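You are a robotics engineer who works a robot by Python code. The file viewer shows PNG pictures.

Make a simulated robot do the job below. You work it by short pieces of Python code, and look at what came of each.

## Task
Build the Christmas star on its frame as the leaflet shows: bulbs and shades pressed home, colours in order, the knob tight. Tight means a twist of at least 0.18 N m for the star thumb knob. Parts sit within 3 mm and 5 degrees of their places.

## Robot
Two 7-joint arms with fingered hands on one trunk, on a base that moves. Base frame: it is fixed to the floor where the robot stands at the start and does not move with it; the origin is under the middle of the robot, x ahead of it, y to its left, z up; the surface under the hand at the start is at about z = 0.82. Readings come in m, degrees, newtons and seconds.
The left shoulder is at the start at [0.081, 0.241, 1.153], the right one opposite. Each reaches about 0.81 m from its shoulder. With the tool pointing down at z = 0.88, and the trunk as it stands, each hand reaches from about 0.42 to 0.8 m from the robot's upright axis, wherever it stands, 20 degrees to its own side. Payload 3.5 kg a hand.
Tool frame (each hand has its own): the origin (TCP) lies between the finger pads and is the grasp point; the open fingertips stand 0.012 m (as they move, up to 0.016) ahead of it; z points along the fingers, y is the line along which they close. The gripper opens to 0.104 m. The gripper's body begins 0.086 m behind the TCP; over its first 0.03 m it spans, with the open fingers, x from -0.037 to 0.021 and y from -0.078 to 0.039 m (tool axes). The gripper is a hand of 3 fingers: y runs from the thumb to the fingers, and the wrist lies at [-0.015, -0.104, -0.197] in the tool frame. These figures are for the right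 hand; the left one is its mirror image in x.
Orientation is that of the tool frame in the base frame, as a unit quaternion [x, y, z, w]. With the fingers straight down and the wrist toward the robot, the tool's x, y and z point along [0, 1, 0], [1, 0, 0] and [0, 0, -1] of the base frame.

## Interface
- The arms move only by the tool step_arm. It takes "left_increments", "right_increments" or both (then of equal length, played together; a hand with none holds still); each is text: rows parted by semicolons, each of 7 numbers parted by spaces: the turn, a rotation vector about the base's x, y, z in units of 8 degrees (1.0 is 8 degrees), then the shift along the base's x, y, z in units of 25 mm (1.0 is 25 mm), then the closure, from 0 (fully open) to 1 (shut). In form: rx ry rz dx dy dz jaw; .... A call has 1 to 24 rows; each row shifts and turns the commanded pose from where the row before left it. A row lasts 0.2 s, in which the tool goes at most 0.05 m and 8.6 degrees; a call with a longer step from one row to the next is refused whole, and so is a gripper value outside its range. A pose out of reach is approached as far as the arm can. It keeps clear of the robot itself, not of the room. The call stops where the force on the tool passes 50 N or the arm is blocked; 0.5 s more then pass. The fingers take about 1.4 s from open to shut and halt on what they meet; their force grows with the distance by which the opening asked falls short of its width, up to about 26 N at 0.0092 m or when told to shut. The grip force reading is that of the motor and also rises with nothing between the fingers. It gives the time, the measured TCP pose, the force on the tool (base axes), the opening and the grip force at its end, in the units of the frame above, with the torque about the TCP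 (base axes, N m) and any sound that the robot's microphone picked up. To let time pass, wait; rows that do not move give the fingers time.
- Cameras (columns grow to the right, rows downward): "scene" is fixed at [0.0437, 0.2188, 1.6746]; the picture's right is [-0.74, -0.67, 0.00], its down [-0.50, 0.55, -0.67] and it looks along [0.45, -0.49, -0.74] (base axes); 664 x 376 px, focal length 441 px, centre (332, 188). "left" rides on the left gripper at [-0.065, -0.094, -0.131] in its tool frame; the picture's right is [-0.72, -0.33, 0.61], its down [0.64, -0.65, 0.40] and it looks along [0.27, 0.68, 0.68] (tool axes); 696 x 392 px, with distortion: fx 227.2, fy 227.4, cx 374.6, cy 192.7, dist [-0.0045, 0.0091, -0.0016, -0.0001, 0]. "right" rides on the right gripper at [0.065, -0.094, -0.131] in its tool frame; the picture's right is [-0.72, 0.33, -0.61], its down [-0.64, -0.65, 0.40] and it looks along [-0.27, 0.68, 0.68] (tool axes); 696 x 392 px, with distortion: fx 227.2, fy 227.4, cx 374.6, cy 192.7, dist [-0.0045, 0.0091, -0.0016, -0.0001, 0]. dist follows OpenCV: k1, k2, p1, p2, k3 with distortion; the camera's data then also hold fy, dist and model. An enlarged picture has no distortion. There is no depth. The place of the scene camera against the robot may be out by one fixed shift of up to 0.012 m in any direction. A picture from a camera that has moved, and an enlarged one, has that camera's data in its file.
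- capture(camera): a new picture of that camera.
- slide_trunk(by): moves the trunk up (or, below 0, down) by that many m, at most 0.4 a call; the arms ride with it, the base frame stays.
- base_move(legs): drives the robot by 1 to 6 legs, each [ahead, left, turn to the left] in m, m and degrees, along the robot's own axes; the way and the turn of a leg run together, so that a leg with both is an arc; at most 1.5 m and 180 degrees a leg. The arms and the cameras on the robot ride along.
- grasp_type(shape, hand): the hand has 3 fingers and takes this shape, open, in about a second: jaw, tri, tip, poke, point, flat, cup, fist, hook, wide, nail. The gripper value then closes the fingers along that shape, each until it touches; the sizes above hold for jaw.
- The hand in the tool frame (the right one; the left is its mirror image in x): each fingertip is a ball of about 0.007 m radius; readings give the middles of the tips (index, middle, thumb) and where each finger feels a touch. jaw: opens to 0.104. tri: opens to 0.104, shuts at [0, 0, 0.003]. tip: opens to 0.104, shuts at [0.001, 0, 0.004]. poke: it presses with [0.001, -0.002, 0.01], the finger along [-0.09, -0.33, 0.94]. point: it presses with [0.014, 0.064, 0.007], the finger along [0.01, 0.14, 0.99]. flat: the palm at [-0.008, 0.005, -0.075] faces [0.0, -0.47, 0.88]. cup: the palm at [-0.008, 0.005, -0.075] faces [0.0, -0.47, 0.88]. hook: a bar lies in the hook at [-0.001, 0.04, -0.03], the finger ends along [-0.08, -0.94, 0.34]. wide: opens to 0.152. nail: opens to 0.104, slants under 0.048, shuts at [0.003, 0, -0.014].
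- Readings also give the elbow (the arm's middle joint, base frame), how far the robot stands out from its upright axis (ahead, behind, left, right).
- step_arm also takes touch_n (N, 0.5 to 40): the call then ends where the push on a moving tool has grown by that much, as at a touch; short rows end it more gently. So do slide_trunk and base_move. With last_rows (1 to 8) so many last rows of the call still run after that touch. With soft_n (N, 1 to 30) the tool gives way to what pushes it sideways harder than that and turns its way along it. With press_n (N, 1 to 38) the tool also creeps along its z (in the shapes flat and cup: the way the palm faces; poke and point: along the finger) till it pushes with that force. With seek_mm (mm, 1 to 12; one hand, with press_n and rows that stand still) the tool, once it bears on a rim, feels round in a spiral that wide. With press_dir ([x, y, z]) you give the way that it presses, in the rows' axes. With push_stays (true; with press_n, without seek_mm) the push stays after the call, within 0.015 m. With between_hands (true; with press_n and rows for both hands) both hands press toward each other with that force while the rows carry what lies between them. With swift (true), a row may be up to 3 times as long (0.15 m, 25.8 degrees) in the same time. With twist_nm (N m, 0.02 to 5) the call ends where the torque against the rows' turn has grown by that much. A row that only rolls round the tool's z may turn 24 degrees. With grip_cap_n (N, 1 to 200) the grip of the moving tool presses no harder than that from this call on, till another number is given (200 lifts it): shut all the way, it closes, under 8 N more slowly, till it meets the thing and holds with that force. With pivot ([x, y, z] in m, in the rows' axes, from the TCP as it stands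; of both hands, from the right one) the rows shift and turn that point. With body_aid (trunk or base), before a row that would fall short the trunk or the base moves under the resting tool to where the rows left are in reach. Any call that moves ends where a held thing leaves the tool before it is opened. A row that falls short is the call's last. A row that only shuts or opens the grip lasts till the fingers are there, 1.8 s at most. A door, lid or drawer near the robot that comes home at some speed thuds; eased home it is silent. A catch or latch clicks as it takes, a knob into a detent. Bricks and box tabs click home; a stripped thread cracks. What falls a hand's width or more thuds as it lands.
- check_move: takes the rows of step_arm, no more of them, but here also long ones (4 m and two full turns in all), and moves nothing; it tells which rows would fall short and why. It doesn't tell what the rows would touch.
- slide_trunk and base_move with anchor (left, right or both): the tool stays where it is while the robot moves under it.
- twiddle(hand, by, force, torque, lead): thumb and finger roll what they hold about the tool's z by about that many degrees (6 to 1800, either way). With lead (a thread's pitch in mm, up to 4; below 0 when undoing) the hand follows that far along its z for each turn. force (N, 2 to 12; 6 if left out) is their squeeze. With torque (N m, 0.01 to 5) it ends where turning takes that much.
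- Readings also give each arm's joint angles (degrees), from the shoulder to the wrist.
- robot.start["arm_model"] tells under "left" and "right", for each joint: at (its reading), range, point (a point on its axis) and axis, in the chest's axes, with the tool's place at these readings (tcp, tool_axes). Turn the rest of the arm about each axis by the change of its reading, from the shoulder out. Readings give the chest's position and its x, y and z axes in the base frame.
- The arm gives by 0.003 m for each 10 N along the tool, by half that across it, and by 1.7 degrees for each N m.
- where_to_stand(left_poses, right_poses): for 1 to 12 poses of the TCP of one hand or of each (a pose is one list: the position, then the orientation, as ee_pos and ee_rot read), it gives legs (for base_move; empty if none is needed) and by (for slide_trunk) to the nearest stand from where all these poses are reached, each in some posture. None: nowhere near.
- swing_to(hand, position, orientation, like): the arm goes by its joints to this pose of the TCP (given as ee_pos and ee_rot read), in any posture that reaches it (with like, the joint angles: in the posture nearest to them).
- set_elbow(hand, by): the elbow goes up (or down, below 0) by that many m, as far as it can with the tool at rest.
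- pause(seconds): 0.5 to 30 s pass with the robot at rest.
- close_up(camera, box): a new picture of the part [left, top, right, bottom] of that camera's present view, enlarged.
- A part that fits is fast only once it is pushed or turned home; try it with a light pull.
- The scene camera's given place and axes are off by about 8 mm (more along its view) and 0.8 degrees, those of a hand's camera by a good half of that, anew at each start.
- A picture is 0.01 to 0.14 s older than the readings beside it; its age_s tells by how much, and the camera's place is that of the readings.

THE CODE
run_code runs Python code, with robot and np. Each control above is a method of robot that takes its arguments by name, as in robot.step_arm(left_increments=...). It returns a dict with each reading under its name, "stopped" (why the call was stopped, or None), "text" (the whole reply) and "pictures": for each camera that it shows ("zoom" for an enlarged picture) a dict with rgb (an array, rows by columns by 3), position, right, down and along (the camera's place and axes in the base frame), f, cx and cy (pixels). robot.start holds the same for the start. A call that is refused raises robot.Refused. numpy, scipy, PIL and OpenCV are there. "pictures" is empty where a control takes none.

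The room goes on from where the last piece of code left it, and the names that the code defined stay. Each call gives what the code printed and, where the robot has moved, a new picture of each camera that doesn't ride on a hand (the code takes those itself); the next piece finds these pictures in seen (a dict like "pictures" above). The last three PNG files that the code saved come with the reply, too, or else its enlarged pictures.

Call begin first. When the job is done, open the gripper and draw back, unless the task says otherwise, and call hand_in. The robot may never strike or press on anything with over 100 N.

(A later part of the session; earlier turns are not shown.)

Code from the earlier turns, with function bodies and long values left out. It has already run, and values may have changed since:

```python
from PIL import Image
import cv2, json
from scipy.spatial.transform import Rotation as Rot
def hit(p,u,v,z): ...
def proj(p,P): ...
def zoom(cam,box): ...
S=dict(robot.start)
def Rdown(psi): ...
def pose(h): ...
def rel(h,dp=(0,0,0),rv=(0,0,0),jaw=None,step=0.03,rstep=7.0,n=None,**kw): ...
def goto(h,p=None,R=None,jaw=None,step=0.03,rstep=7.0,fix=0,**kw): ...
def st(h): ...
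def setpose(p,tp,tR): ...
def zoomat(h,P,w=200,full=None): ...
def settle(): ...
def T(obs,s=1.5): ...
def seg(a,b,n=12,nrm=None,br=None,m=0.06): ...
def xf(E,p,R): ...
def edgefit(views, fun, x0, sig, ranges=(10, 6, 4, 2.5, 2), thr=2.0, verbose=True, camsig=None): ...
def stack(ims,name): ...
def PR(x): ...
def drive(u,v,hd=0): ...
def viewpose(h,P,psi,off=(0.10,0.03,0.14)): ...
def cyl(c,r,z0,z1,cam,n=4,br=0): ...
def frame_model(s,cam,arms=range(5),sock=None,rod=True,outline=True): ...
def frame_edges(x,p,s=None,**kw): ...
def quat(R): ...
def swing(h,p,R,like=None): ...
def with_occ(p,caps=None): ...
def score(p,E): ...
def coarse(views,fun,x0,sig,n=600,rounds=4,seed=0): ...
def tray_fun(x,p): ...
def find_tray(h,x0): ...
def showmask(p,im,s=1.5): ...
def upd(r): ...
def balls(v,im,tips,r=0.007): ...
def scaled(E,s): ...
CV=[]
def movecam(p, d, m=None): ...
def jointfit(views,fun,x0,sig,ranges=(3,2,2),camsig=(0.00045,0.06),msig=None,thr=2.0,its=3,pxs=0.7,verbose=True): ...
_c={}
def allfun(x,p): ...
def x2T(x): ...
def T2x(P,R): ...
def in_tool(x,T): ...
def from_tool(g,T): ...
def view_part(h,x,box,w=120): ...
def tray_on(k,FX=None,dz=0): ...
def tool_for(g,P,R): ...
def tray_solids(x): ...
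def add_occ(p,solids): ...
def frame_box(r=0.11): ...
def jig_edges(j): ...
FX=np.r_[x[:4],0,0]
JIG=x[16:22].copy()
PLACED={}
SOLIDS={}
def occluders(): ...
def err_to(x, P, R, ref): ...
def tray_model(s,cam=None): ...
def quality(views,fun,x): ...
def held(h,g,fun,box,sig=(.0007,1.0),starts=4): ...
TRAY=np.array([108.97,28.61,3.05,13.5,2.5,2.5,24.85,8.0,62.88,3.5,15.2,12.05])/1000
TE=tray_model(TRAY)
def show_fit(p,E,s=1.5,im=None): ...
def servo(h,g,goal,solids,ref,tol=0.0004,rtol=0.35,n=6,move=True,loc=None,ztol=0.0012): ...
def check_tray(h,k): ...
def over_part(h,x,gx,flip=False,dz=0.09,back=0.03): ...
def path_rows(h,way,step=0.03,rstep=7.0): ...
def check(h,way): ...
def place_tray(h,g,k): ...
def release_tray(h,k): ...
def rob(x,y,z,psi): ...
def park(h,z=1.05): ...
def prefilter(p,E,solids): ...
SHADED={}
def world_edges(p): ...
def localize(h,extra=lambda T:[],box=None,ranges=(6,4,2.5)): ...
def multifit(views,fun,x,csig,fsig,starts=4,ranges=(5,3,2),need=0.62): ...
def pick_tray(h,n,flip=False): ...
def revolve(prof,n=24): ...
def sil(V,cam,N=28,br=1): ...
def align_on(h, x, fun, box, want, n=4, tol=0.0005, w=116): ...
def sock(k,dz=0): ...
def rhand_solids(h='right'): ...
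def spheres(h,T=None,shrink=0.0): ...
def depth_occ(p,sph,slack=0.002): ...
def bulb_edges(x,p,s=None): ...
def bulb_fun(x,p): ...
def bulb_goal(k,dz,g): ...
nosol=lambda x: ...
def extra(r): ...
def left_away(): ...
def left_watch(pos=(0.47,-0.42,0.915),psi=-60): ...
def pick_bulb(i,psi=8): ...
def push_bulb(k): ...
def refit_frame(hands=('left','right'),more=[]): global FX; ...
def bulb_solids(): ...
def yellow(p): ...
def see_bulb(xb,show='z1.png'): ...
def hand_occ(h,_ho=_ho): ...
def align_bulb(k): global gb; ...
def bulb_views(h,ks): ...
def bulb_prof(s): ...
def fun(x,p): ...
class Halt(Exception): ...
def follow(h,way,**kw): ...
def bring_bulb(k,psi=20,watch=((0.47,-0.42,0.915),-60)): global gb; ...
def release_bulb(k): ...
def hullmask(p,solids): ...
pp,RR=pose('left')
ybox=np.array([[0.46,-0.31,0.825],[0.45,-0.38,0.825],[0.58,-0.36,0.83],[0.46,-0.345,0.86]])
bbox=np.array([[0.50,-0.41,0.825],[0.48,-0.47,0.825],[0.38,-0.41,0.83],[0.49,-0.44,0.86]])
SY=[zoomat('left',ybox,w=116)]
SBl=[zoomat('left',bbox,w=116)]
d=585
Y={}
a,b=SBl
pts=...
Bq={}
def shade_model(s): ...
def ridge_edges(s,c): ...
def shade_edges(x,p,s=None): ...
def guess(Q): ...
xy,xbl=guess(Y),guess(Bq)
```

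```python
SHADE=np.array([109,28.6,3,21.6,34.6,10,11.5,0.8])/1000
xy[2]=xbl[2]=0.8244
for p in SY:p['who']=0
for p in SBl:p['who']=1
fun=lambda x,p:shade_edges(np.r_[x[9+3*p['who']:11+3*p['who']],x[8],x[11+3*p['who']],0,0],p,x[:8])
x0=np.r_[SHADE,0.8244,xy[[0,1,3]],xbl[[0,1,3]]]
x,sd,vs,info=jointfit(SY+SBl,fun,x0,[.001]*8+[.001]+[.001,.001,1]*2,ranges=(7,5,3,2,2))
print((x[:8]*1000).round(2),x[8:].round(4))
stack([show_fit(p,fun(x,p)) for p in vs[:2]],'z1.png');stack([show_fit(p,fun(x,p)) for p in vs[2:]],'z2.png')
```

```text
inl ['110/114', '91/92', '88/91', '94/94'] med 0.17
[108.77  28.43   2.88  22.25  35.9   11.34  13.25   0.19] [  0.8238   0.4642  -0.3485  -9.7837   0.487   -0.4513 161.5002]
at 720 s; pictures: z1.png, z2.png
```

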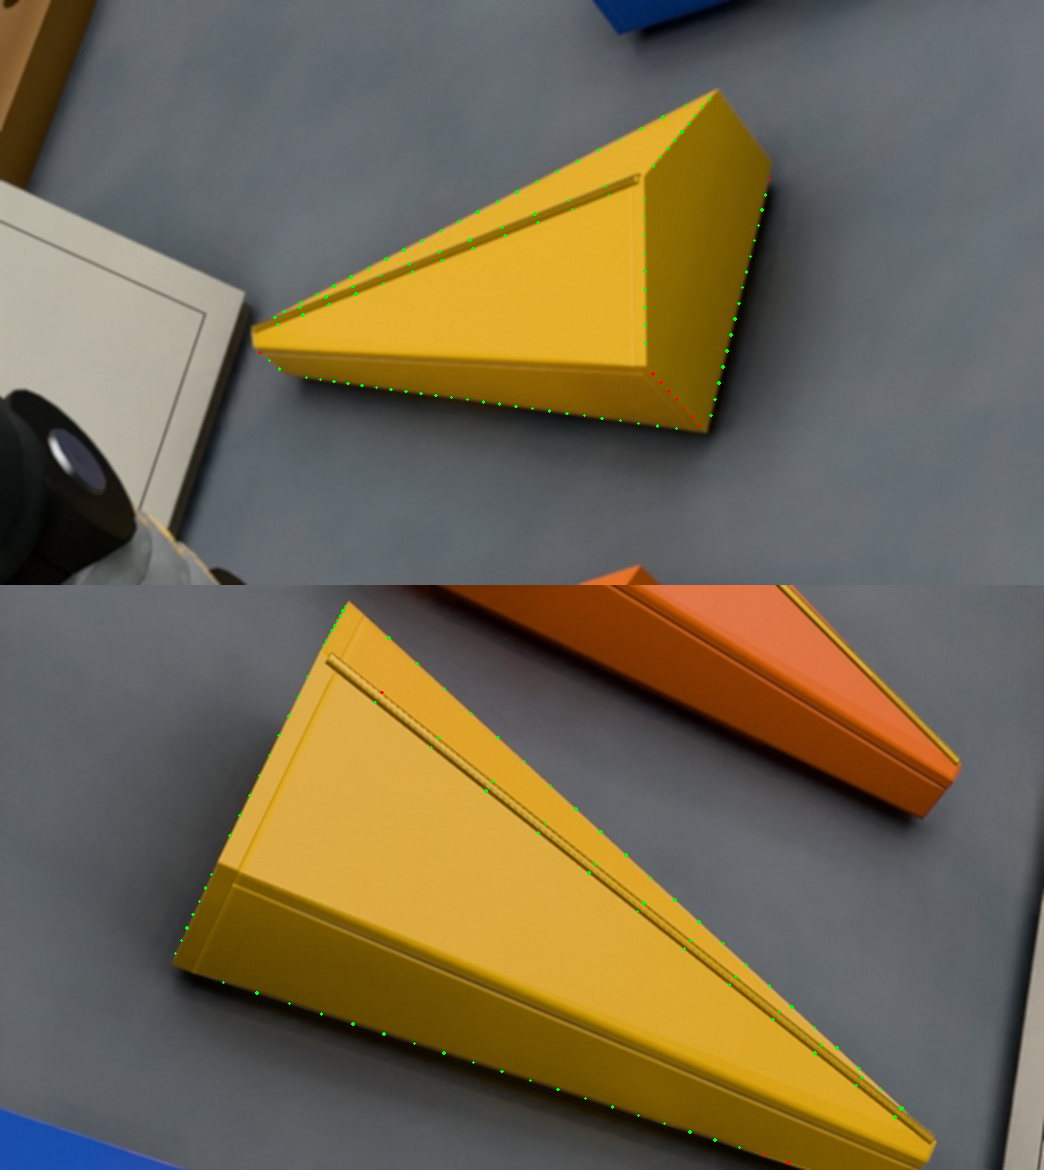

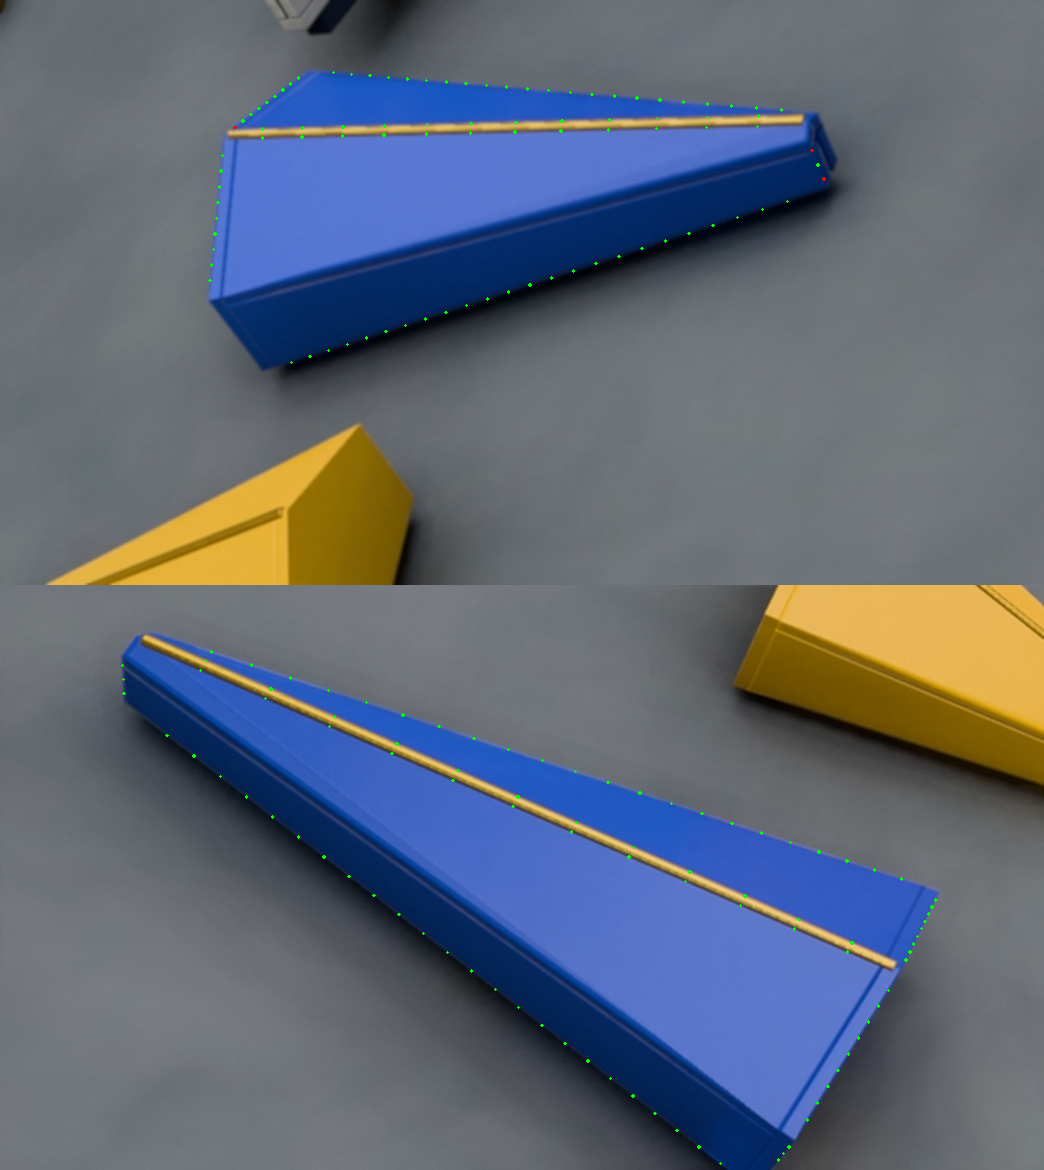

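```python
SHADE=x[:8].copy();ZS=x[8]
SH={'yellow':np.r_[x[9:11],ZS,x[11],0,0],'blue':np.r_[x[12:14],ZS,x[14],0,0]}
def shade_fun(x,p): return shade_edges(x,p)
CV2=[movecam(p,np.zeros(6)) for p in CV]
for n,g0 in {'orange':(0.470,-0.254,-10),'red':(0.398,-0.068,-22),'green':(0.516,0.02,-10)}.items():
    x0=coarse(CV2[::3],shade_fun,np.r_[g0[0],g0[1],ZS,g0[2],0,0],[.003,.003,0,2,0,0],n=200,rounds=3)
    xx,sd,_=edgefit(CV2,shade_fun,x0,[.003,.003,0,2,0,0],ranges=(2,1.5,1.5));SH[n]=xx;print(n,xx.round(4))
follow('right',[(np.array([0.50,-0.60,0.97]),Rdown(45)),(np.array([0.46,-0.72,0.97]),Rdown(40))])
follow('left',[(np.array([0.46,-0.42,0.97]),Rdown(-60))]);settle()
stack(refit_frame(),'z1.png')
# leaflet, rectified from the fixed camera
lf=zoom('scene',[110,70,335,265])
cs=[(0.657,0.034,0.822),(0.588,-0.389,0.822)]
src=(proj(lf,hit(seen['scene'],180,256,0.9)),proj(lf,hit(seen['scene'],325,174,0.9)),proj(lf,hit(seen['scene'],289,75,0.9)),proj(lf,hit(seen['scene'],113,137,0.9)))
Hm=cv2.getPerspectiveTransform(np.float32([s[0] for s in src]),np.float32([[0,700],[1000,700],[1000,0],[0,0]]))
Image.fromarray(cv2.warpPerspective(lf['rgb'],Hm,(1000,700),flags=cv2.INTER_CUBIC)).save('z2.png')
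```

```text
edges 2770 of 2932 inl 2319 med 0.52
orange [  0.4725  -0.2535   0.8238 -11.679    0.       0.    ]
edges 2334 of 2592 inl 1962 med 0.44
red [  0.3986  -0.0672   0.8238 -23.2141   0.       0.    ]
edges 2662 of 2896 inl 2241 med 0.37
green [  0.5106   0.0195   0.8238 -11.6899   0.       0.    ]
right q [77.9, 56.1, -55.3, 83.1, 93.5, -71.5, -29.0] elbow [0.118, -0.8312, 1.1045]
left q [108.5, 22.7, -99.7, 97.0, 79.3, -49.5, 30.4] elbow [0.3585, -0.0527, 1.1961]
inl ['369/389', '387/405'] med 0.19
frame moved [-0.13  0.45] 0.0
 tray 4 [-2.   -0.25  1.71] off [-0.41 -0.19  0.2 ] 1.49
 tray 3 [-0.12  0.34 -0.11] off [-0.56  0.63  0.2 ] -0.21
 tray 0 [-0.09  0.35  0.11] off [-0.64 -0.32  0.2 ] 0.07
 tray 1 [ 0.07  0.08 -0.19] off [ 0.75 -0.07  0.2 ] -0.01
 tray 2 [-0.04  0.19 -0.01] off [0.03 0.62 0.2 ] 1.25
at 725 s; pictures: scene, z1.png, z2.png
```

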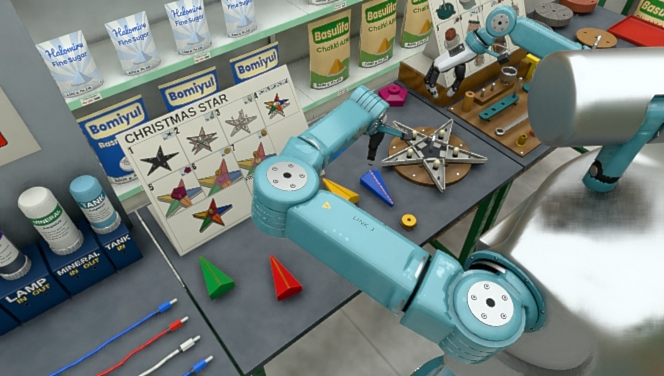

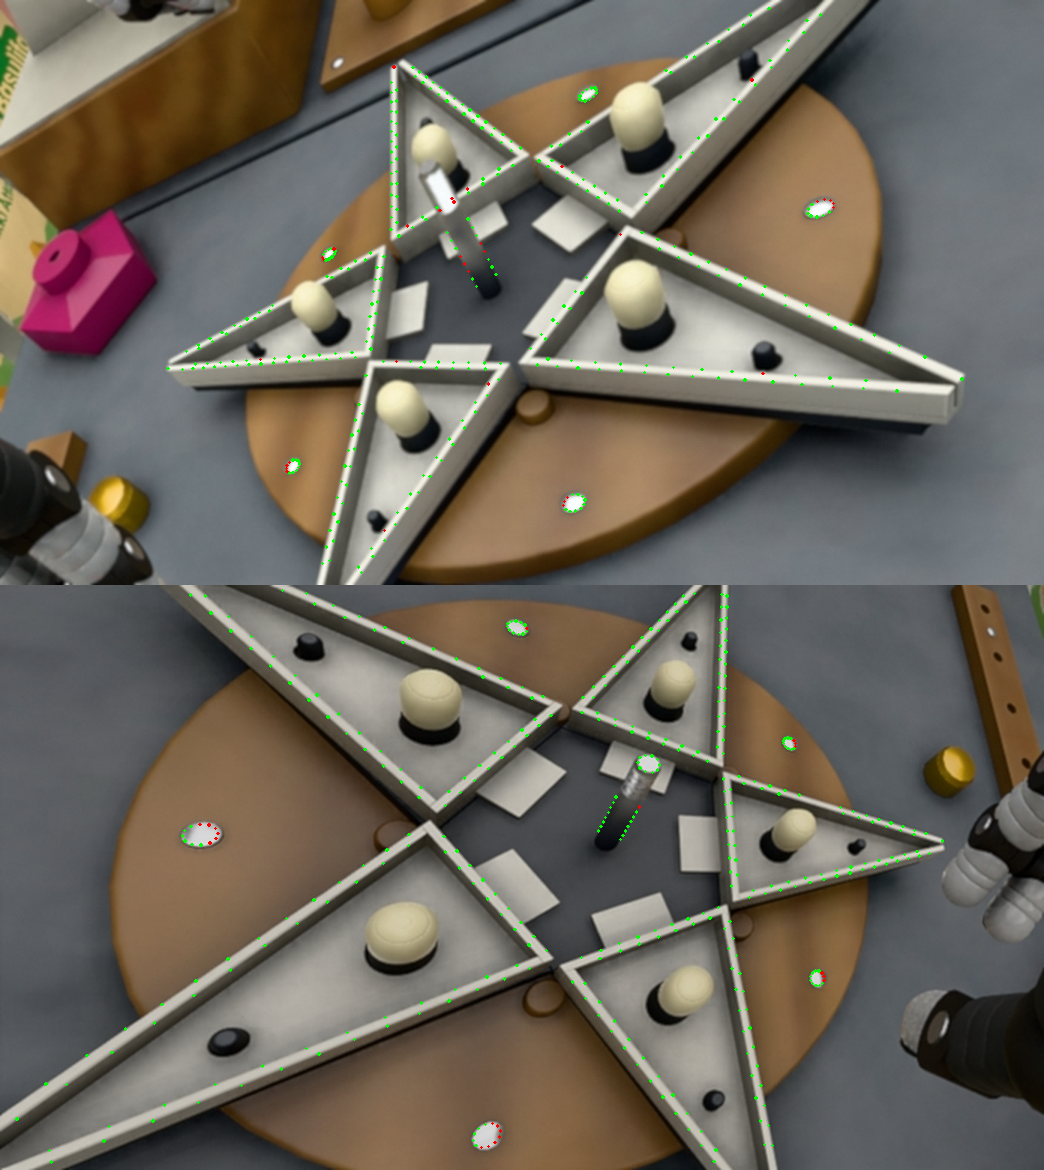

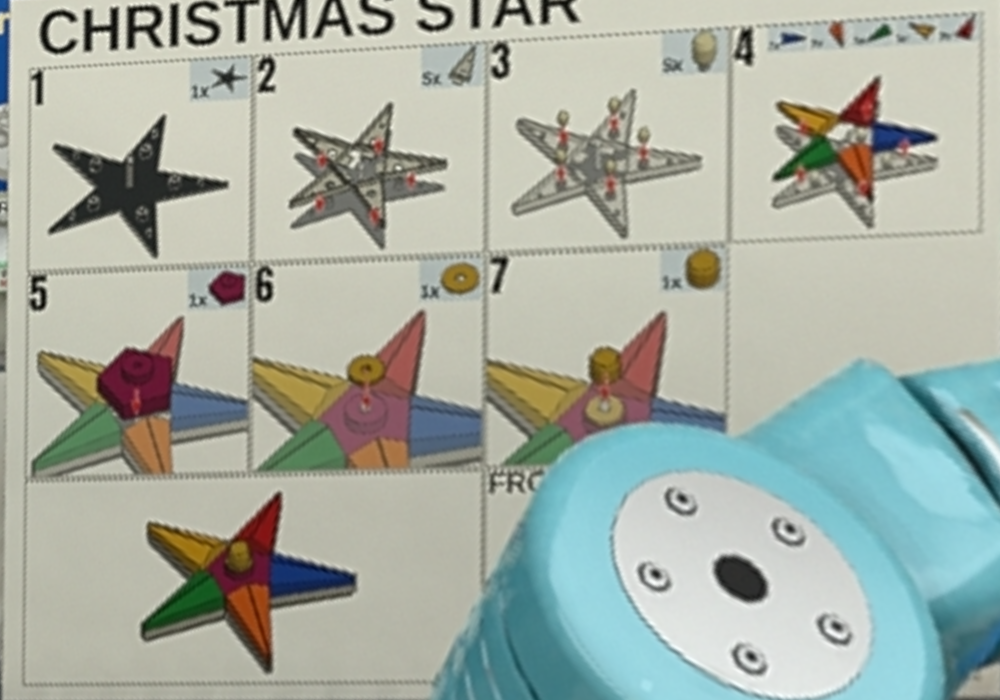

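```python
follow('left',[(np.array([0.42,-0.3,1.02]),Rdown(-45))]);park('left',1.05)
follow('right',[(np.array([0.44,-0.66,0.98]),Rdown(0))])
drive(-0.04,-0.16)
def shade_on(k,dz=0):
    P,R=PR(PLACED[k]);return np.array([P[0],P[1],FX[2]+0.0002+TRAY[3]+dz]),R
p,R=over_part('right',SH['blue'],0.037,dz=0.13,back=0.02);p2,_=over_part('right',SH['blue'],0.037,dz=0.013,back=0)
P4,R4=shade_on(4);tp=P4+R4@[0.037,0,0.013]
check('right',[(p,Rdown(-55)),(p,R),(p2,R),(p,R),(p+[-0.02,-0.1,0.02],Rdown(-50)),(tp+[0,0,0.1],Rdown(8)),(tp,Rdown(8))])
```

```text
left q [117.5, 45.6, -98.0, 123.9, 75.5, -60.9, 49.8] elbow [0.3097, 0.0615, 1.2236]
left q [120.7, 84.4, -92.8, 130.8, 89.8, -68.6, 24.1] elbow [0.1609, 0.1898, 1.1833]
right q [79.9, 56.7, -59.9, 112.5, 60.0, -78.2, 41.5] elbow [0.1176, -0.8338, 1.1035]
base [-0.0695, -0.1486, -9.8] [-0.043 -0.158] None
check: every row is in reach
right fingertips at the last pose, as now bent (base frame): [[0.442, -0.702, 0.864], [0.445, -0.719, 0.864], [0.405, -0.715, 0.865]]
at 732 s; pictures: scene
```

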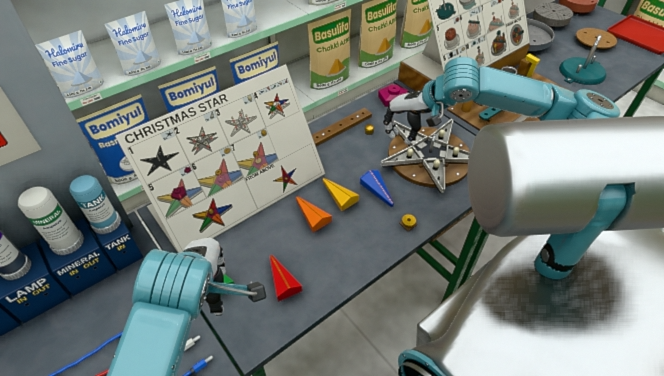

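```python
SBX=np.array([[-.004,.031,0],[-.004,-.031,0],[-.004,0,0.038],[0,.03,.024],[0,-.03,.024],[.075,0,0.01]]);SBF=np.vstack([SBX,[.112,0,0.01]])
def shade_solids(x):
    L,wb,wt,h1,h2,h3,h4,gz=SHADE;P,R=PR(x)
    return [P+np.array([[0,wb,0],[0,-wb,0],[0,wb,h1],[0,-wb,h1],[0,0,h2+.001],[L,wt,0],[L,-wt,0],[L,wt,h4],[L,-wt,h4]])@R.T]
def view_part(h,x,box,w=120):
    P,R=PR(x);v=with_occ(zoomat(h,P+box@R.T,w=w));return depth_occ(v,[spheres(h,v['T'])]) if box is SBX or box is SBF else v
def pick_shade(h,name):
    x=SH[name];p,R=over_part(h,x,0.037,dz=0.10,back=0.02);follow(h,[(p,R)],jaw=0.48);settle()
    v=view_part(h,x,SBF);xn=multifit([v],shade_fun,x,[.001,.001,0,.6,0,0],[.002,.002,.0005,2,0,0],2);print('found',xn.round(4),(xn-x).round(4))
    x=np.r_[(x[:2]+xn[:2])/2 if np.abs(x[:2]-xn[:2]).max()<0.0015 else xn[:2],ZS,xn[3],0,0]
    p,R=over_part(h,x,0.037,dz=0.055,back=0.001);goto(h,p,R,fix=1)
    r=goto(h,p-[0,0,0.042],R,step=0.004,touch_n=2);st(h)
    if r['stopped']: raise Halt('touch on the way down')
    rel(h,jaw=1.0,grip_cap_n=8);rel(h,n=4);st(h);print(S[h+'_fingertips'],S.get(h+'_touch'))
    x[:3]-=0.003*R[:,1]
    v=view_part(h,x,SBX);xt=multifit([v],shade_fun,x,[.0015,.0015,0.0003,2,0.3,0.3],[.002,.002,.0005,3,.5,.5],4);g=in_tool(xt,v['T']);print(xt.round(4))
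    rel(h,(0,0,0.016),step=0.004);rel(h,(0,0,0.06),step=0.015);settle();st(h)
    g,xt,v=held(h,g,shade_fun,SBX,starts=2);show_fit(v,shade_fun(xt,v)).save('z1.png')
    return g
follow('right',[(p,Rdown(-55)),(p,R)])
g=pick_shade('right','blue')
```

```text
right q [106.0, 13.1, -102.3, 68.3, 81.8, -115.2, 149.6] elbow [0.2597, -0.4912, 1.1833]
right q [107.1, 11.9, -108.8, 67.9, 86.0, -109.7, 151.5] elbow [0.2617, -0.4836, 1.1792]
 q [70, 70] of 82 
found [  0.4873  -0.4518   0.8237 161.5723   0.       0.    ] [ 0.0003 -0.0004 -0.0001  0.0721  0.      0.    ]
right t 741.2 p [ 0.452  -0.4382  0.8341] yaw -108.64 tilt 0.26 F [0.5, 0.2, 0.2] M [-0.05, -0.02, -0.01] gap 0.052 grip 0.2
right t 743.5 p [ 0.4519 -0.4383  0.8346] yaw -108.64 tilt 0.26 F [-0.7, -0.1, -0.5] M [-0.02, 0.01, 0.02] gap 0.0329 grip 7.7
[[0.0089, 0.025, 0.0041], [-0.0085, 0.0213, 0.004], [0.0001, -0.0267, 0.0029]] [[0.0089, 0.0204, 0.0044], [-0.0079, 0.0165, 0.0041], [0.0007, -0.0223, 0.0031]]
 q [54, 54, 54, 10] of 64 
[  0.4894  -0.4477   0.8233 163.5834  -0.3155  -0.4362]
right t 746.6 p [ 0.4535 -0.4391  0.9112] yaw -108.64 tilt 0.26 F [0.3, 1.0, -0.5] M [-0.01, -0.01, 0.02] gap 0.033 grip 8.0
 q [51, 51] of 65 
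in hand [38.44 -3.24 11.83] change [ 0.01 -0.29  0.33] [-0.39  0.08 -1.15] world [ 4.906000e-01 -4.484000e-01  8.992000e-01  1.647519e+02 -2.168000e-01
 -5.900000e-03]
at 747 s; pictures: scene, z1.png
```

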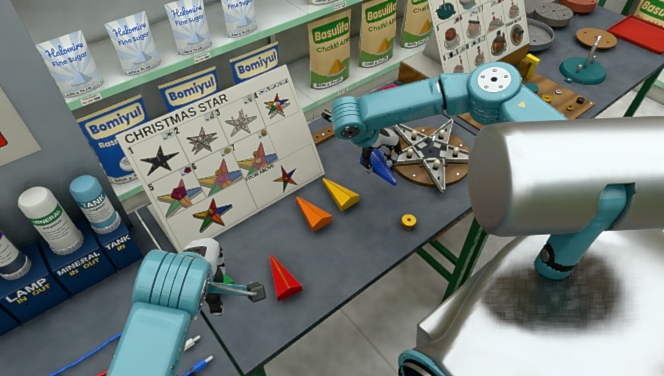

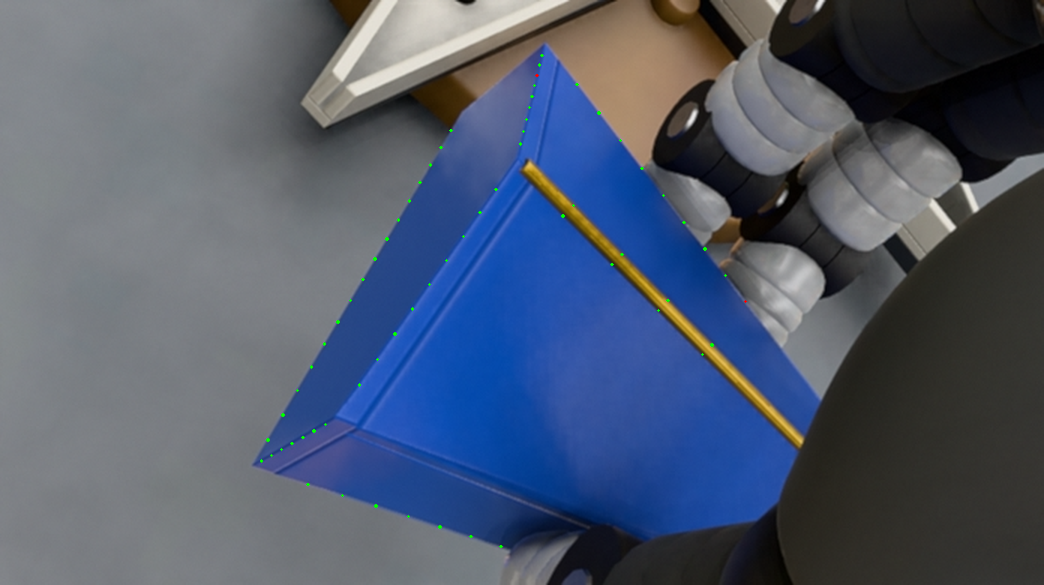

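```python
def shade_model(s):
    L,wb,wt,h1,h2,h3,h4,gz=s;E=[];al=np.arctan2(wb-wt,L)
    for g in(1,-1):
        n=np.array([np.sin(al),g*np.cos(al),0])
        E.append(seg([0,g*wb,0],[L,g*wt,0],30,n))
        E.append(seg([0,g*wb,h1],[L,g*wt,h3],26,-n+[0,0,0.1]))
        E.append(seg([0,g*wb,0],[0,g*wb,h1],6,[-1,0,0],m=0.12));E.append(seg([0,g*wb,0],[0,g*wb,h1],4,n+[0.5,0,0],m=0.15))
        E.append(seg([0,g*wb,h1],[0,0,h2],9,None,m=0.12))
        E.append(seg([L,g*wt,0],[L,g*wt,h3],4,[-0.1,g,0],m=0.2))
    E.append(seg([0,wb,0],[0,-wb,0],16,[-1,0,0]))
    return np.vstack(E)
_c.pop(SHADE.tobytes(),None)
_we=world_edges
def world_edges(p):
    E=[prefilter(p,jig_edges(JIG),occluders())]
    top=[s for v in SOLIDS.values() for s in v]+bulb_solids();up=[]
    for k in PLACED:
        if k in SHADED: E.append(prefilter(p,shade_edges(SHADED[k],p)[::2],[s for kk,v in SOLIDS.items() if kk!=k and np.linalg.norm(v[0].mean(0)-p['position'])<np.linalg.norm(SOLIDS[k][0].mean(0)-p['position']) for s in v]))
        else: up.append(xf(TE,*PR(PLACED[k]))[TE[:,2]>0.01][::2])
    if up: E.append(prefilter(p,np.vstack(up),top))
    E.append(frame_edges(FX,p,arms=[],sock=[])[16:])
    return np.vstack(E)
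def other(h): return 'left' if h=='right' else 'right'
def see_held(h,g,fun,box,boxo,solids,show='z1.png',sig=(.001,1.5)):
    settle();o=other(h)
    Th,_=localize(h,lambda T:solids(from_tool(g,T)));x=from_tool(g,Th)
    To,_=localize(o,lambda T:rhand_solids(h)+solids(x))
    sp=[spheres(h,Th),spheres(o,To)];vs=[]
    for hh,T_,bx in((h,Th,box),(o,To,boxo)):
        P,R=PR(x);vs.append(depth_occ(setpose(zoomat(hh,P+bx@R.T,w=116),*T_),sp))
    best=[]
    for s in range(3):
        x0=x if s==0 else coarse(vs,fun,x,[.0007]*3+[0.8]*3,n=150,seed=s)
        xx,sd,v2,info=jointfit(vs,fun,x0,[sig[0]]*3+[sig[1]]*3,ranges=(8,5,3,2),camsig=(0.00015,0.02),verbose=False);best.append((quality(v2,fun,xx),xx,v2,info['inl']))
    best.sort(key=lambda a:-a[0]);q,xx,v2,inl=best[0];g2=in_tool(xx,Th)
    print('held',xx.round(4),[round(b[0]) for b in best],[(int(a),int(b)) for a,b in inl],'change',((g2[0]-g[0])*1000).round(2),np.degrees(Rot.from_matrix(g2[1]@g[1].T).as_rotvec()).round(2))
    stack([show_fit(p,fun(xx,p)) for p in v2],show);return g2,xx
pp,RR=pose('right');follow('right',[([pp[0],pp[1],0.965],RR),(np.array([0.45,-0.47,0.97]),Rdown(-50)),(np.array([0.47,-0.52,0.97]),Rdown(0))])
drive(0.0,-0.33)
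tp,tR=tool_for(g,*shade_on(4,0.10));follow('right',[(tp,tR)])
tp,tR=tool_for(g,*shade_on(4,0.035));follow('right',[(tp,tR)],step=0.012,touch_n=3)
follow('left',[(np.array([0.40,-0.30,1.0]),Rdown(-60))]);left_watch((0.36,-0.50,0.93),-70)
g,xs=see_held('right',g,shade_fun,SBX,SBF,shade_solids)
```

```text
right q [123.9, 54.1, -120.4, 100.3, 76.7, -47.5, 44.0] elbow [0.1196, -0.6575, 1.2203]
base [-0.0505, -0.3288, -9.5] [ 0.006 -0.333] None
right q [126.0, 66.2, -120.5, 110.9, 77.5, -48.3, 34.8] elbow [0.0795, -0.8606, 1.2033]
right q [113.8, 65.4, -119.8, 109.8, 65.7, -41.1, 41.3] elbow [0.0898, -0.8612, 1.1825]
left q [113.9, 50.6, -95.8, 126.7, 82.2, -55.5, 31.0] elbow [0.3091, 0.0743, 1.1988]
left q [110.3, 18.7, -94.8, 115.4, 73.5, -55.6, 43.9] elbow [0.3658, -0.0825, 1.2058]
left q [104.6, 11.1, -99.4, 104.7, 67.4, -51.0, 43.4] elbow [0.3687, -0.1235, 1.1709]
loc 283/298 [ 0.  -0.7  0.7] loc 162/190 [ 0.8  0.2 -0. ] held [ 4.18500e-01 -6.74000e-01  8.89100e-01 -8.12589e+01  6.05600e-01
  2.56000e-02] [126, 126, 91] [(77, 77), (84, 93)] change [ 1.05  0.66 -0.69] [-0.03  0.6   1.29]
at 768 s; pictures: scene, z1.png
```

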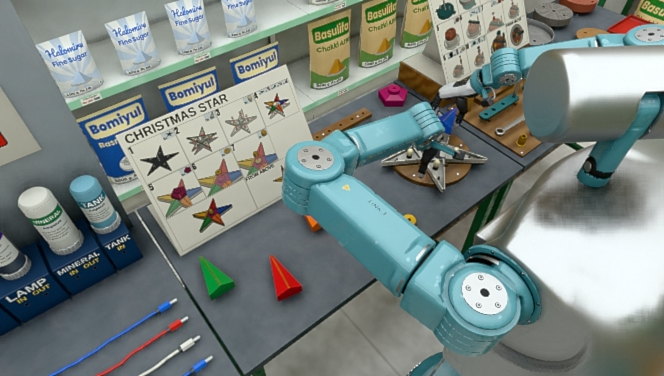

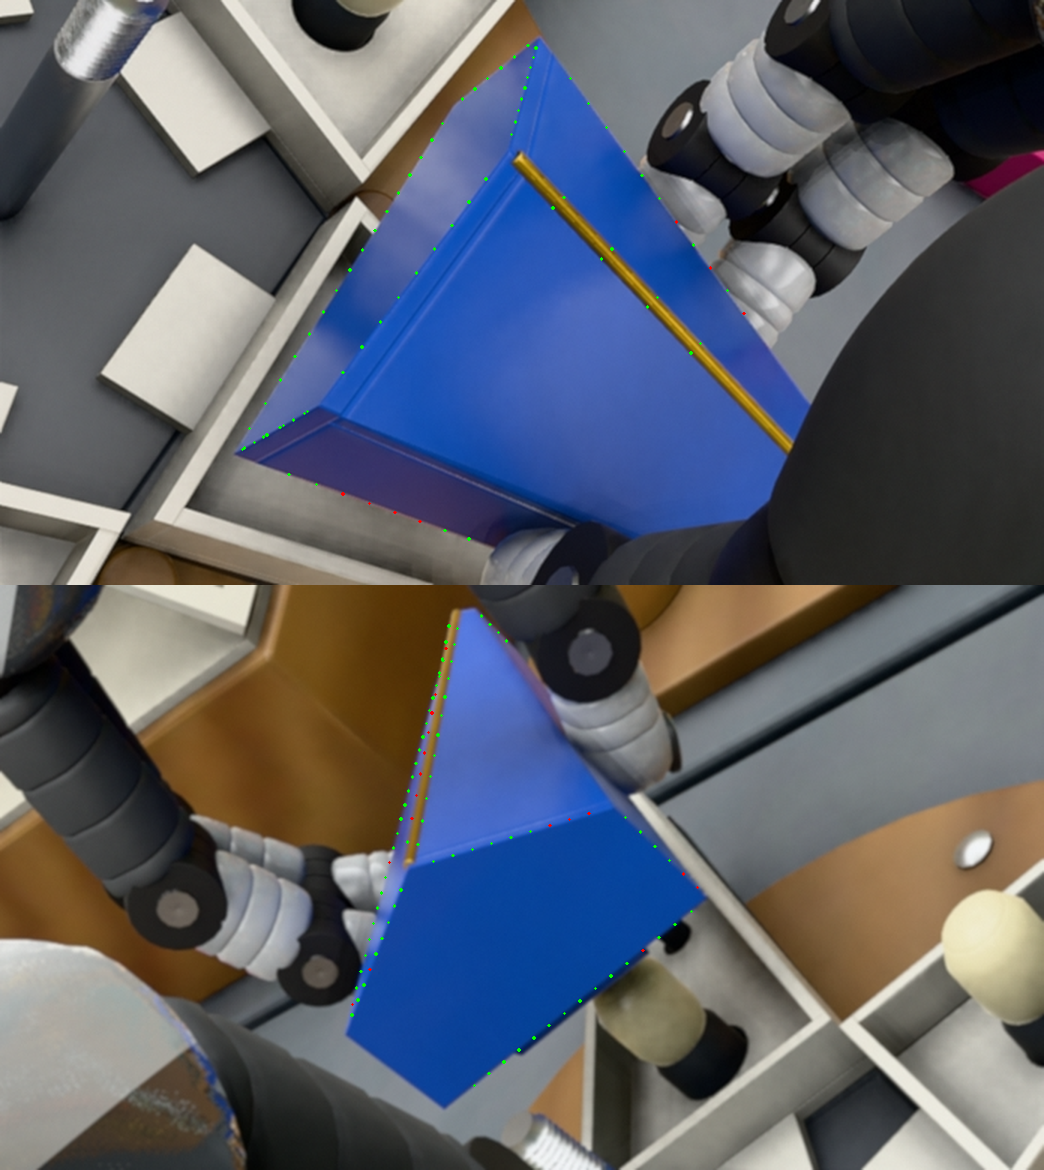

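```python
sref2=np.array([0.04,0,0])
def align_shade(h,g,k):
    servo(h,g,shade_on(k,0.014),shade_solids,sref2,n=2)
    for it in range(3):
        servo(h,g,shade_on(k,0.006),shade_solids,sref2,tol=0.00045,rtol=0.25,n=8)
        g,xs=see_held(h,g,shade_fun,SBX,SBF,shade_solids);e,rv=err_to(xs,*shade_on(k,0.006),sref2);print('shade err',(e*1000).round(2),rv.round(2))
        if np.linalg.norm(e[:2])<0.0006 and abs(rv[2])<0.5 and np.linalg.norm(rv)<1.0: return g,True
    return g,False
g,ok=align_shade('right',g,4);print(ok)
if ok:
    r=rel('right',(0,0,-0.010),step=0.001,touch_n=4);st('right');print(extra(r)[1:])
    g,xs=see_held('right',g,shade_fun,SBX,SBF,shade_solids);e,rv=err_to(xs,*shade_on(4),sref2);print('shade err',(e*1000).round(2),rv.round(2))
```

```text
loc 279/293 [-0.  -0.7  0.7]  err mm [  1.84  -1.48 -20.25] deg [-0.6  -0.07  1.04]
loc 263/281 [ 0.1 -0.7  0.3]  err mm [-1.33  0.29 -1.28] deg [ 0.16 -0.11  0.49]
loc 264/281 [ 0.2 -0.7  0.3]  err mm [-1.35  0.33 -9.34] deg [ 0.16 -0.11  0.49]
loc 239/261 [-0.5 -0.3  0.9]  err mm [-0.44 -2.36  0.22] deg [-0.02  0.06 -0.36]
loc 237/258 [ 0.3 -0.2  0.1]  err mm [0.44 1.14 0.21] deg [-0.02  0.05  0.14]
loc 238/256 [-0.7 -0.9  0.2]  err mm [ 0.31 -0.34  0.36] deg [-0.03  0.09  0.12]
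loc 233/254 [0.4 1.1 0.6]  err mm [1.11 0.42 0.36] deg [-0.03  0.05  0.14]
loc 237/257 [-0.1  0.3  0.1]  err mm [-0.38  0.48  0.5 ] deg [-0.06  0.05  0.13]
loc 237/257 [-0.1  0.3  0.2]  err mm [-0.37  0.5   0.47] deg [-0.06  0.05  0.14]
loc 236/255 [0.1 0.3 0.5]  err mm [ 0.33 -0.18 -0.95] deg [-0.03  0.04  0.15]
loc 237/255 [0.1 0.3 0.5] loc 141/162 [0.9 0.2 0.1] held [ 4.19300e-01 -6.75700e-01  8.61600e-01 -8.06581e+01 -6.30000e-03
 -5.04000e-02] [132, 131, 131] [(74, 78), (86, 88)] change [-0.27 -0.14 -0.2 ] [ 0.09 -0.03  0.28]
shade err [ 0.63  0.12 -1.11] [ 0.01 -0.05  0.43]
loc 239/257 [0.1 0.4 0.5]  err mm [ 0.63  0.1  -1.09] deg [ 0.02 -0.05  0.42]
loc 239/259 [-0.6 -0.2  0.2]  err mm [ 0.59  0.1  -0.03] deg [ 0.03 -0.01 -0.09]
loc 239/263 [-0.1 -0.4  0.1]  err mm [-0.9   0.12 -1.13] deg [ 0.06 -0.03 -0.09]
loc 239/260 [ 0.1 -0.1  0.7]  err mm [-0.5   0.56  0.17] deg [ 0.    0.01 -0.07]
loc 239/261 [-0.7 -0.2  0.3]  err mm [-0.59 -0.89  0.32] deg [ 0.02 -0.02 -0.08]
loc 234/254 [ 0.2 -0.9  0.3]  err mm [ 0.9  -0.94  0.27] deg [ 0.04  0.01 -0.08]
loc 238/257 [-0.4  0.2 -0. ]  err mm [-0.15  0.28  0.37] deg [ 0.03 -0.02 -0.08]
loc 238/257 [-0.3  0.2  0. ] loc 139/162 [0.9 0.2 0.1] held [  0.4187  -0.6762   0.8593 -78.6722  -0.9801  -0.4583] [134, 134, 133] [(76, 77), (86, 86)] change [-0.19 -1.01  0.8 ] [ 0.38 -0.98 -1.47]
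shade err [-0.19  0.41  0.47] [ 1.05 -0.27 -1.55]
loc 238/258 [-0.4  0.2  0. ]  err mm [-0.19  0.45  0.46] deg [ 1.05 -0.27 -1.55]
loc 236/256 [-0.4 -0.1 -0.2]  err mm [ 0.4   0.47 -0.44] deg [ 0.03  0.14 -0.05]
loc 239/257 [-0.4 -0.2 -0.2]  err mm [ 0.34  0.54 -0.48] deg [ 0.    0.16 -0.06]
loc 235/253 [0.4 0.1 0.9]  err mm [-0.3  -0.14  1.29] deg [-0.02  0.12 -0.04]
loc 238/263 [-0.  -0.8  0.6]  err mm [-0.36 -0.18 -0.15] deg [ 0.01  0.16 -0.06]
loc 237/262 [-0.1 -0.8  0.6] loc 138/162 [0.9 0.2 0.1] held [ 4.19900e-01 -6.75500e-01  8.60500e-01 -8.01398e+01 -3.72000e-02
  8.94000e-02] [130, 130, 130] [(75, 77), (84, 87)] change [ 0.01 -0.    0.07] [ 0.06 -0.   -0.03]
shade err [-0.35 -0.18 -0.02] [ 0.02  0.09 -0.09]
True
STOP stopped in row 10 (right hand): the force on the tool changed by as much as was asked; the commanded pose now lies on the row's line, as far along as the tool got
right t 792.6 p [ 0.4279 -0.7145  0.8642] yaw 6.57 tilt 0.77 F [-0.6, -0.3, 1.5] M [0.01, 0.02, 0.0] gap 0.0315 grip 8.3
['heard: snap', "stopped in row 10 (right hand): the force on the tool changed by as much as was asked; the commanded pose now lies on the row's line, as far along as the tool got"]
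loc 236/252 [-0.2 -0.2  1.1] loc 130/145 [0.8 0.3 0.1] held [ 4.19800e-01 -6.75300e-01  8.54300e-01 -8.06772e+01 -1.11100e-01
 -2.05000e-02] [117, 117, 117] [(69, 77), (81, 85)] change [-0.1   0.59  0.15] [ 0.07 -0.05  0.54]
shade err [ 0.07 -0.22  0.12] [ 0.11 -0.    0.45]
at 793 s; pictures: scene, z1.png
```

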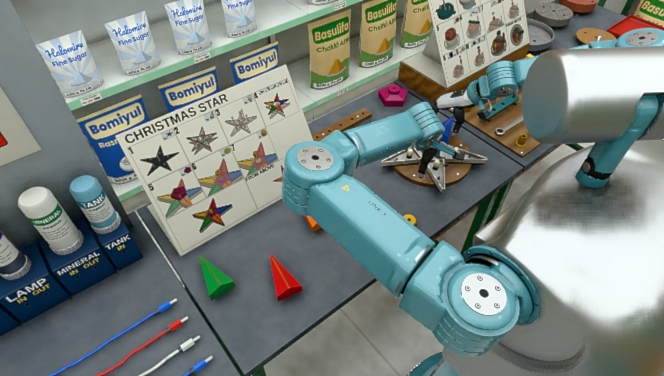

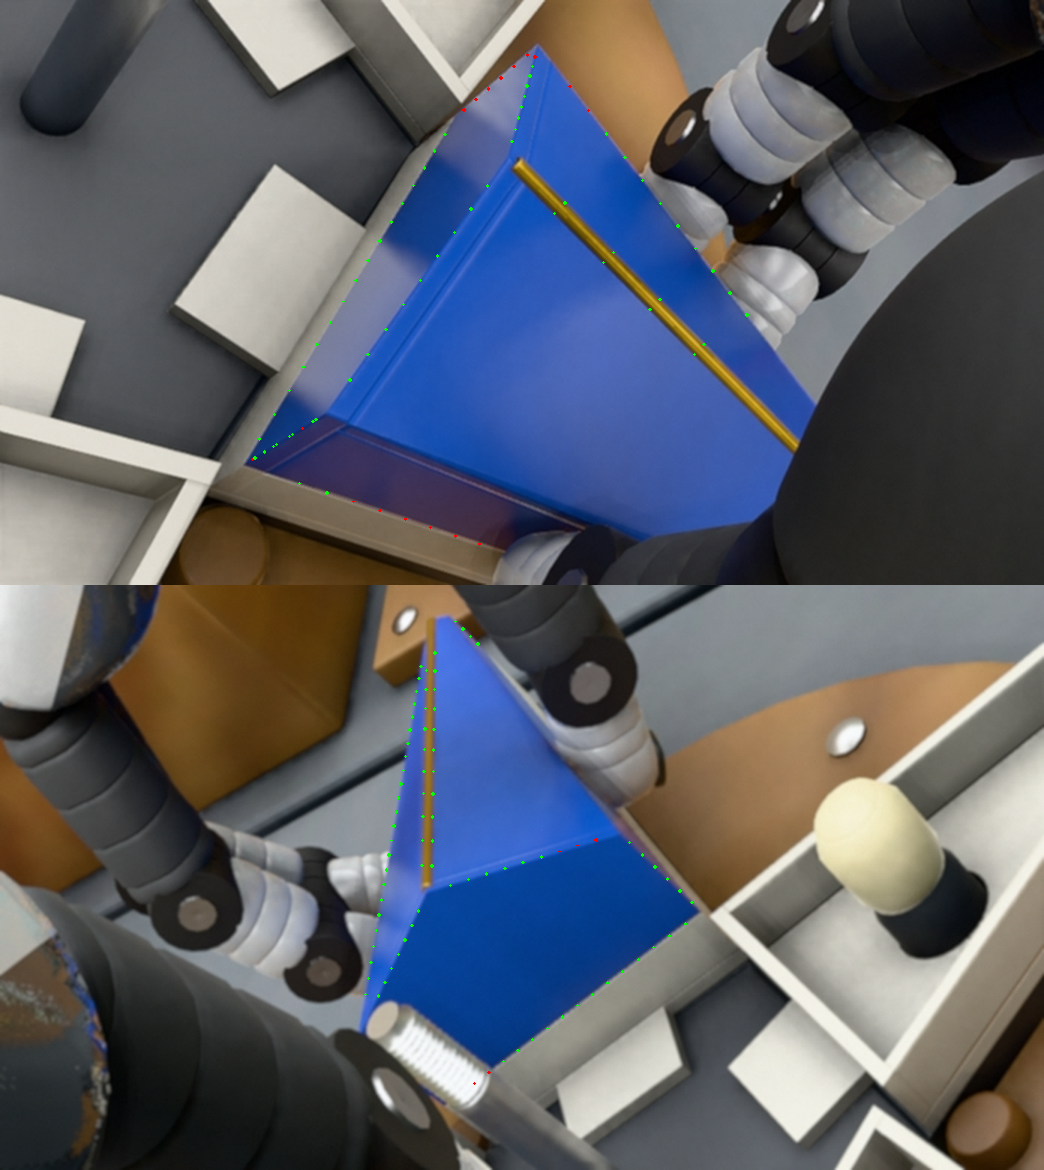

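```python
def release_shade(h,k):
    rel(h,jaw=0.48);rel(h,n=2);rel(h,(0,0,0.03),step=0.005);rel(h,(0,0,0.06))
    SHADED[k]=T2x(*shade_on(k));SOLIDS[k]=shade_solids(SHADED[k]);settle()
    vs=[];o=other(h)
    for hh in (h,o):
        T_,_=localize(hh,lambda T:rhand_solids(other(hh)));P,R=PR(SHADED[k]);vs.append(depth_occ(setpose(zoomat(hh,P+SBF@R.T,w=116),*T_),[spheres(h),spheres(o)]))
    xx,sd,v2,info=jointfit(vs,shade_fun,SHADED[k],[.001]*3+[1.5]*3,ranges=(8,5,3,2),camsig=(0.0002,0.02))
    e,rv=err_to(xx,*shade_on(k),sref2);print('shade',k,'off its tray',(-e*1000).round(2),(-rv).round(2))
    SHADED[k]=np.r_[xx[:2],SHADED[k][2],xx[3],0,0];SOLIDS[k]=shade_solids(SHADED[k]);PLACED[k]=np.r_[xx[:2],PLACED[k][2],xx[3],0,0]
    stack([show_fit(p,shade_fun(xx,p)) for p in v2],'z2.png')
release_shade('right',4)
pp,RR=pose('left');follow('left',[([pp[0],pp[1]+0.03,0.99],RR),(np.array([0.42,-0.25,1.03]),Rdown(-45))]);park('left',1.05)
pp,RR=pose('right');follow('right',[([pp[0],pp[1],0.98],RR),(np.array([0.46,-0.56,0.98]),Rdown(45))])
drive(0.0,-0.08)
p,R=over_part('right',SH['orange'],0.037,dz=0.14,back=0.02);follow('right',[(p,R)])
g=pick_shade('right','orange')
```

```text
loc 317/343 [-0.3 -0.1  0.7] loc 169/186 [0.8 0.3 0.1] inl ['79/81', '86/87'] med 0.19
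shade 4 off its tray [-0.    0.13 -0.31] [-0.11  0.01 -0.64]
left q [117.9, 57.5, -94.1, 128.6, 81.0, -63.3, 40.6] elbow [0.2818, 0.1019, 1.2067]
left q [119.1, 85.1, -88.6, 131.1, 90.6, -69.7, 23.9] elbow [0.1683, 0.1837, 1.1689]
right q [115.0, 46.6, -105.9, 100.1, 102.2, -46.8, -4.3] elbow [0.1716, -0.8101, 1.2052]
base [-0.0121, -0.0684, -9.8] [-0.    -0.069] None
right q [103.6, 37.6, -95.0, 81.8, 121.5, -62.5, -51.5] elbow [0.2551, -0.5186, 1.1685]
right q [99.1, 37.1, -95.1, 80.7, 119.5, -59.8, -53.7] elbow [0.2544, -0.5172, 1.1495]
 q [74, 60] of 89 
found [  0.4709  -0.2539   0.8249 -11.3802   0.       0.    ] [-0.0016 -0.0003  0.0011  0.2988  0.      0.    ]
right t 816.9 p [ 0.5055 -0.2615  0.8381] yaw 78.41 tilt 0.16 F [-0.2, 0.3, -0.6] M [0.0, -0.02, -0.01] gap 0.0533 grip 0.1
right t 819.3 p [ 0.5056 -0.2614  0.8382] yaw 78.41 tilt 0.16 F [-0.1, -0.1, 0.5] M [0.0, -0.05, -0.01] gap 0.0344 grip 8.2
[[0.0088, 0.0249, 0.0041], [-0.0089, 0.0218, 0.004], [-0.0014, -0.0276, 0.0023]] [[0.01, 0.0196, 0.004], [-0.009, 0.0167, 0.0036], [0.0013, -0.023, 0.0034]]
 q [61, 60, 60, 29] of 76 
[ 0.4709 -0.2583  0.8242 -8.9836 -1.0243 -0.1167]
right t 822.1 p [ 0.5076 -0.261   0.9115] yaw 78.41 tilt 0.16 F [-0.3, 0.2, 0.3] M [0.02, -0.03, 0.01] gap 0.0349 grip 8.5
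 q [61, 61] of 76 
in hand [34.32 -3.7  13.63] change [-0.03 -0.07 -0.37] [-0.28  0.97 -0.58] world [ 0.4727 -0.2581  0.8981 -8.4563  0.0142  0.2228]
at 822 s; pictures: scene, z2.png, z1.png
```

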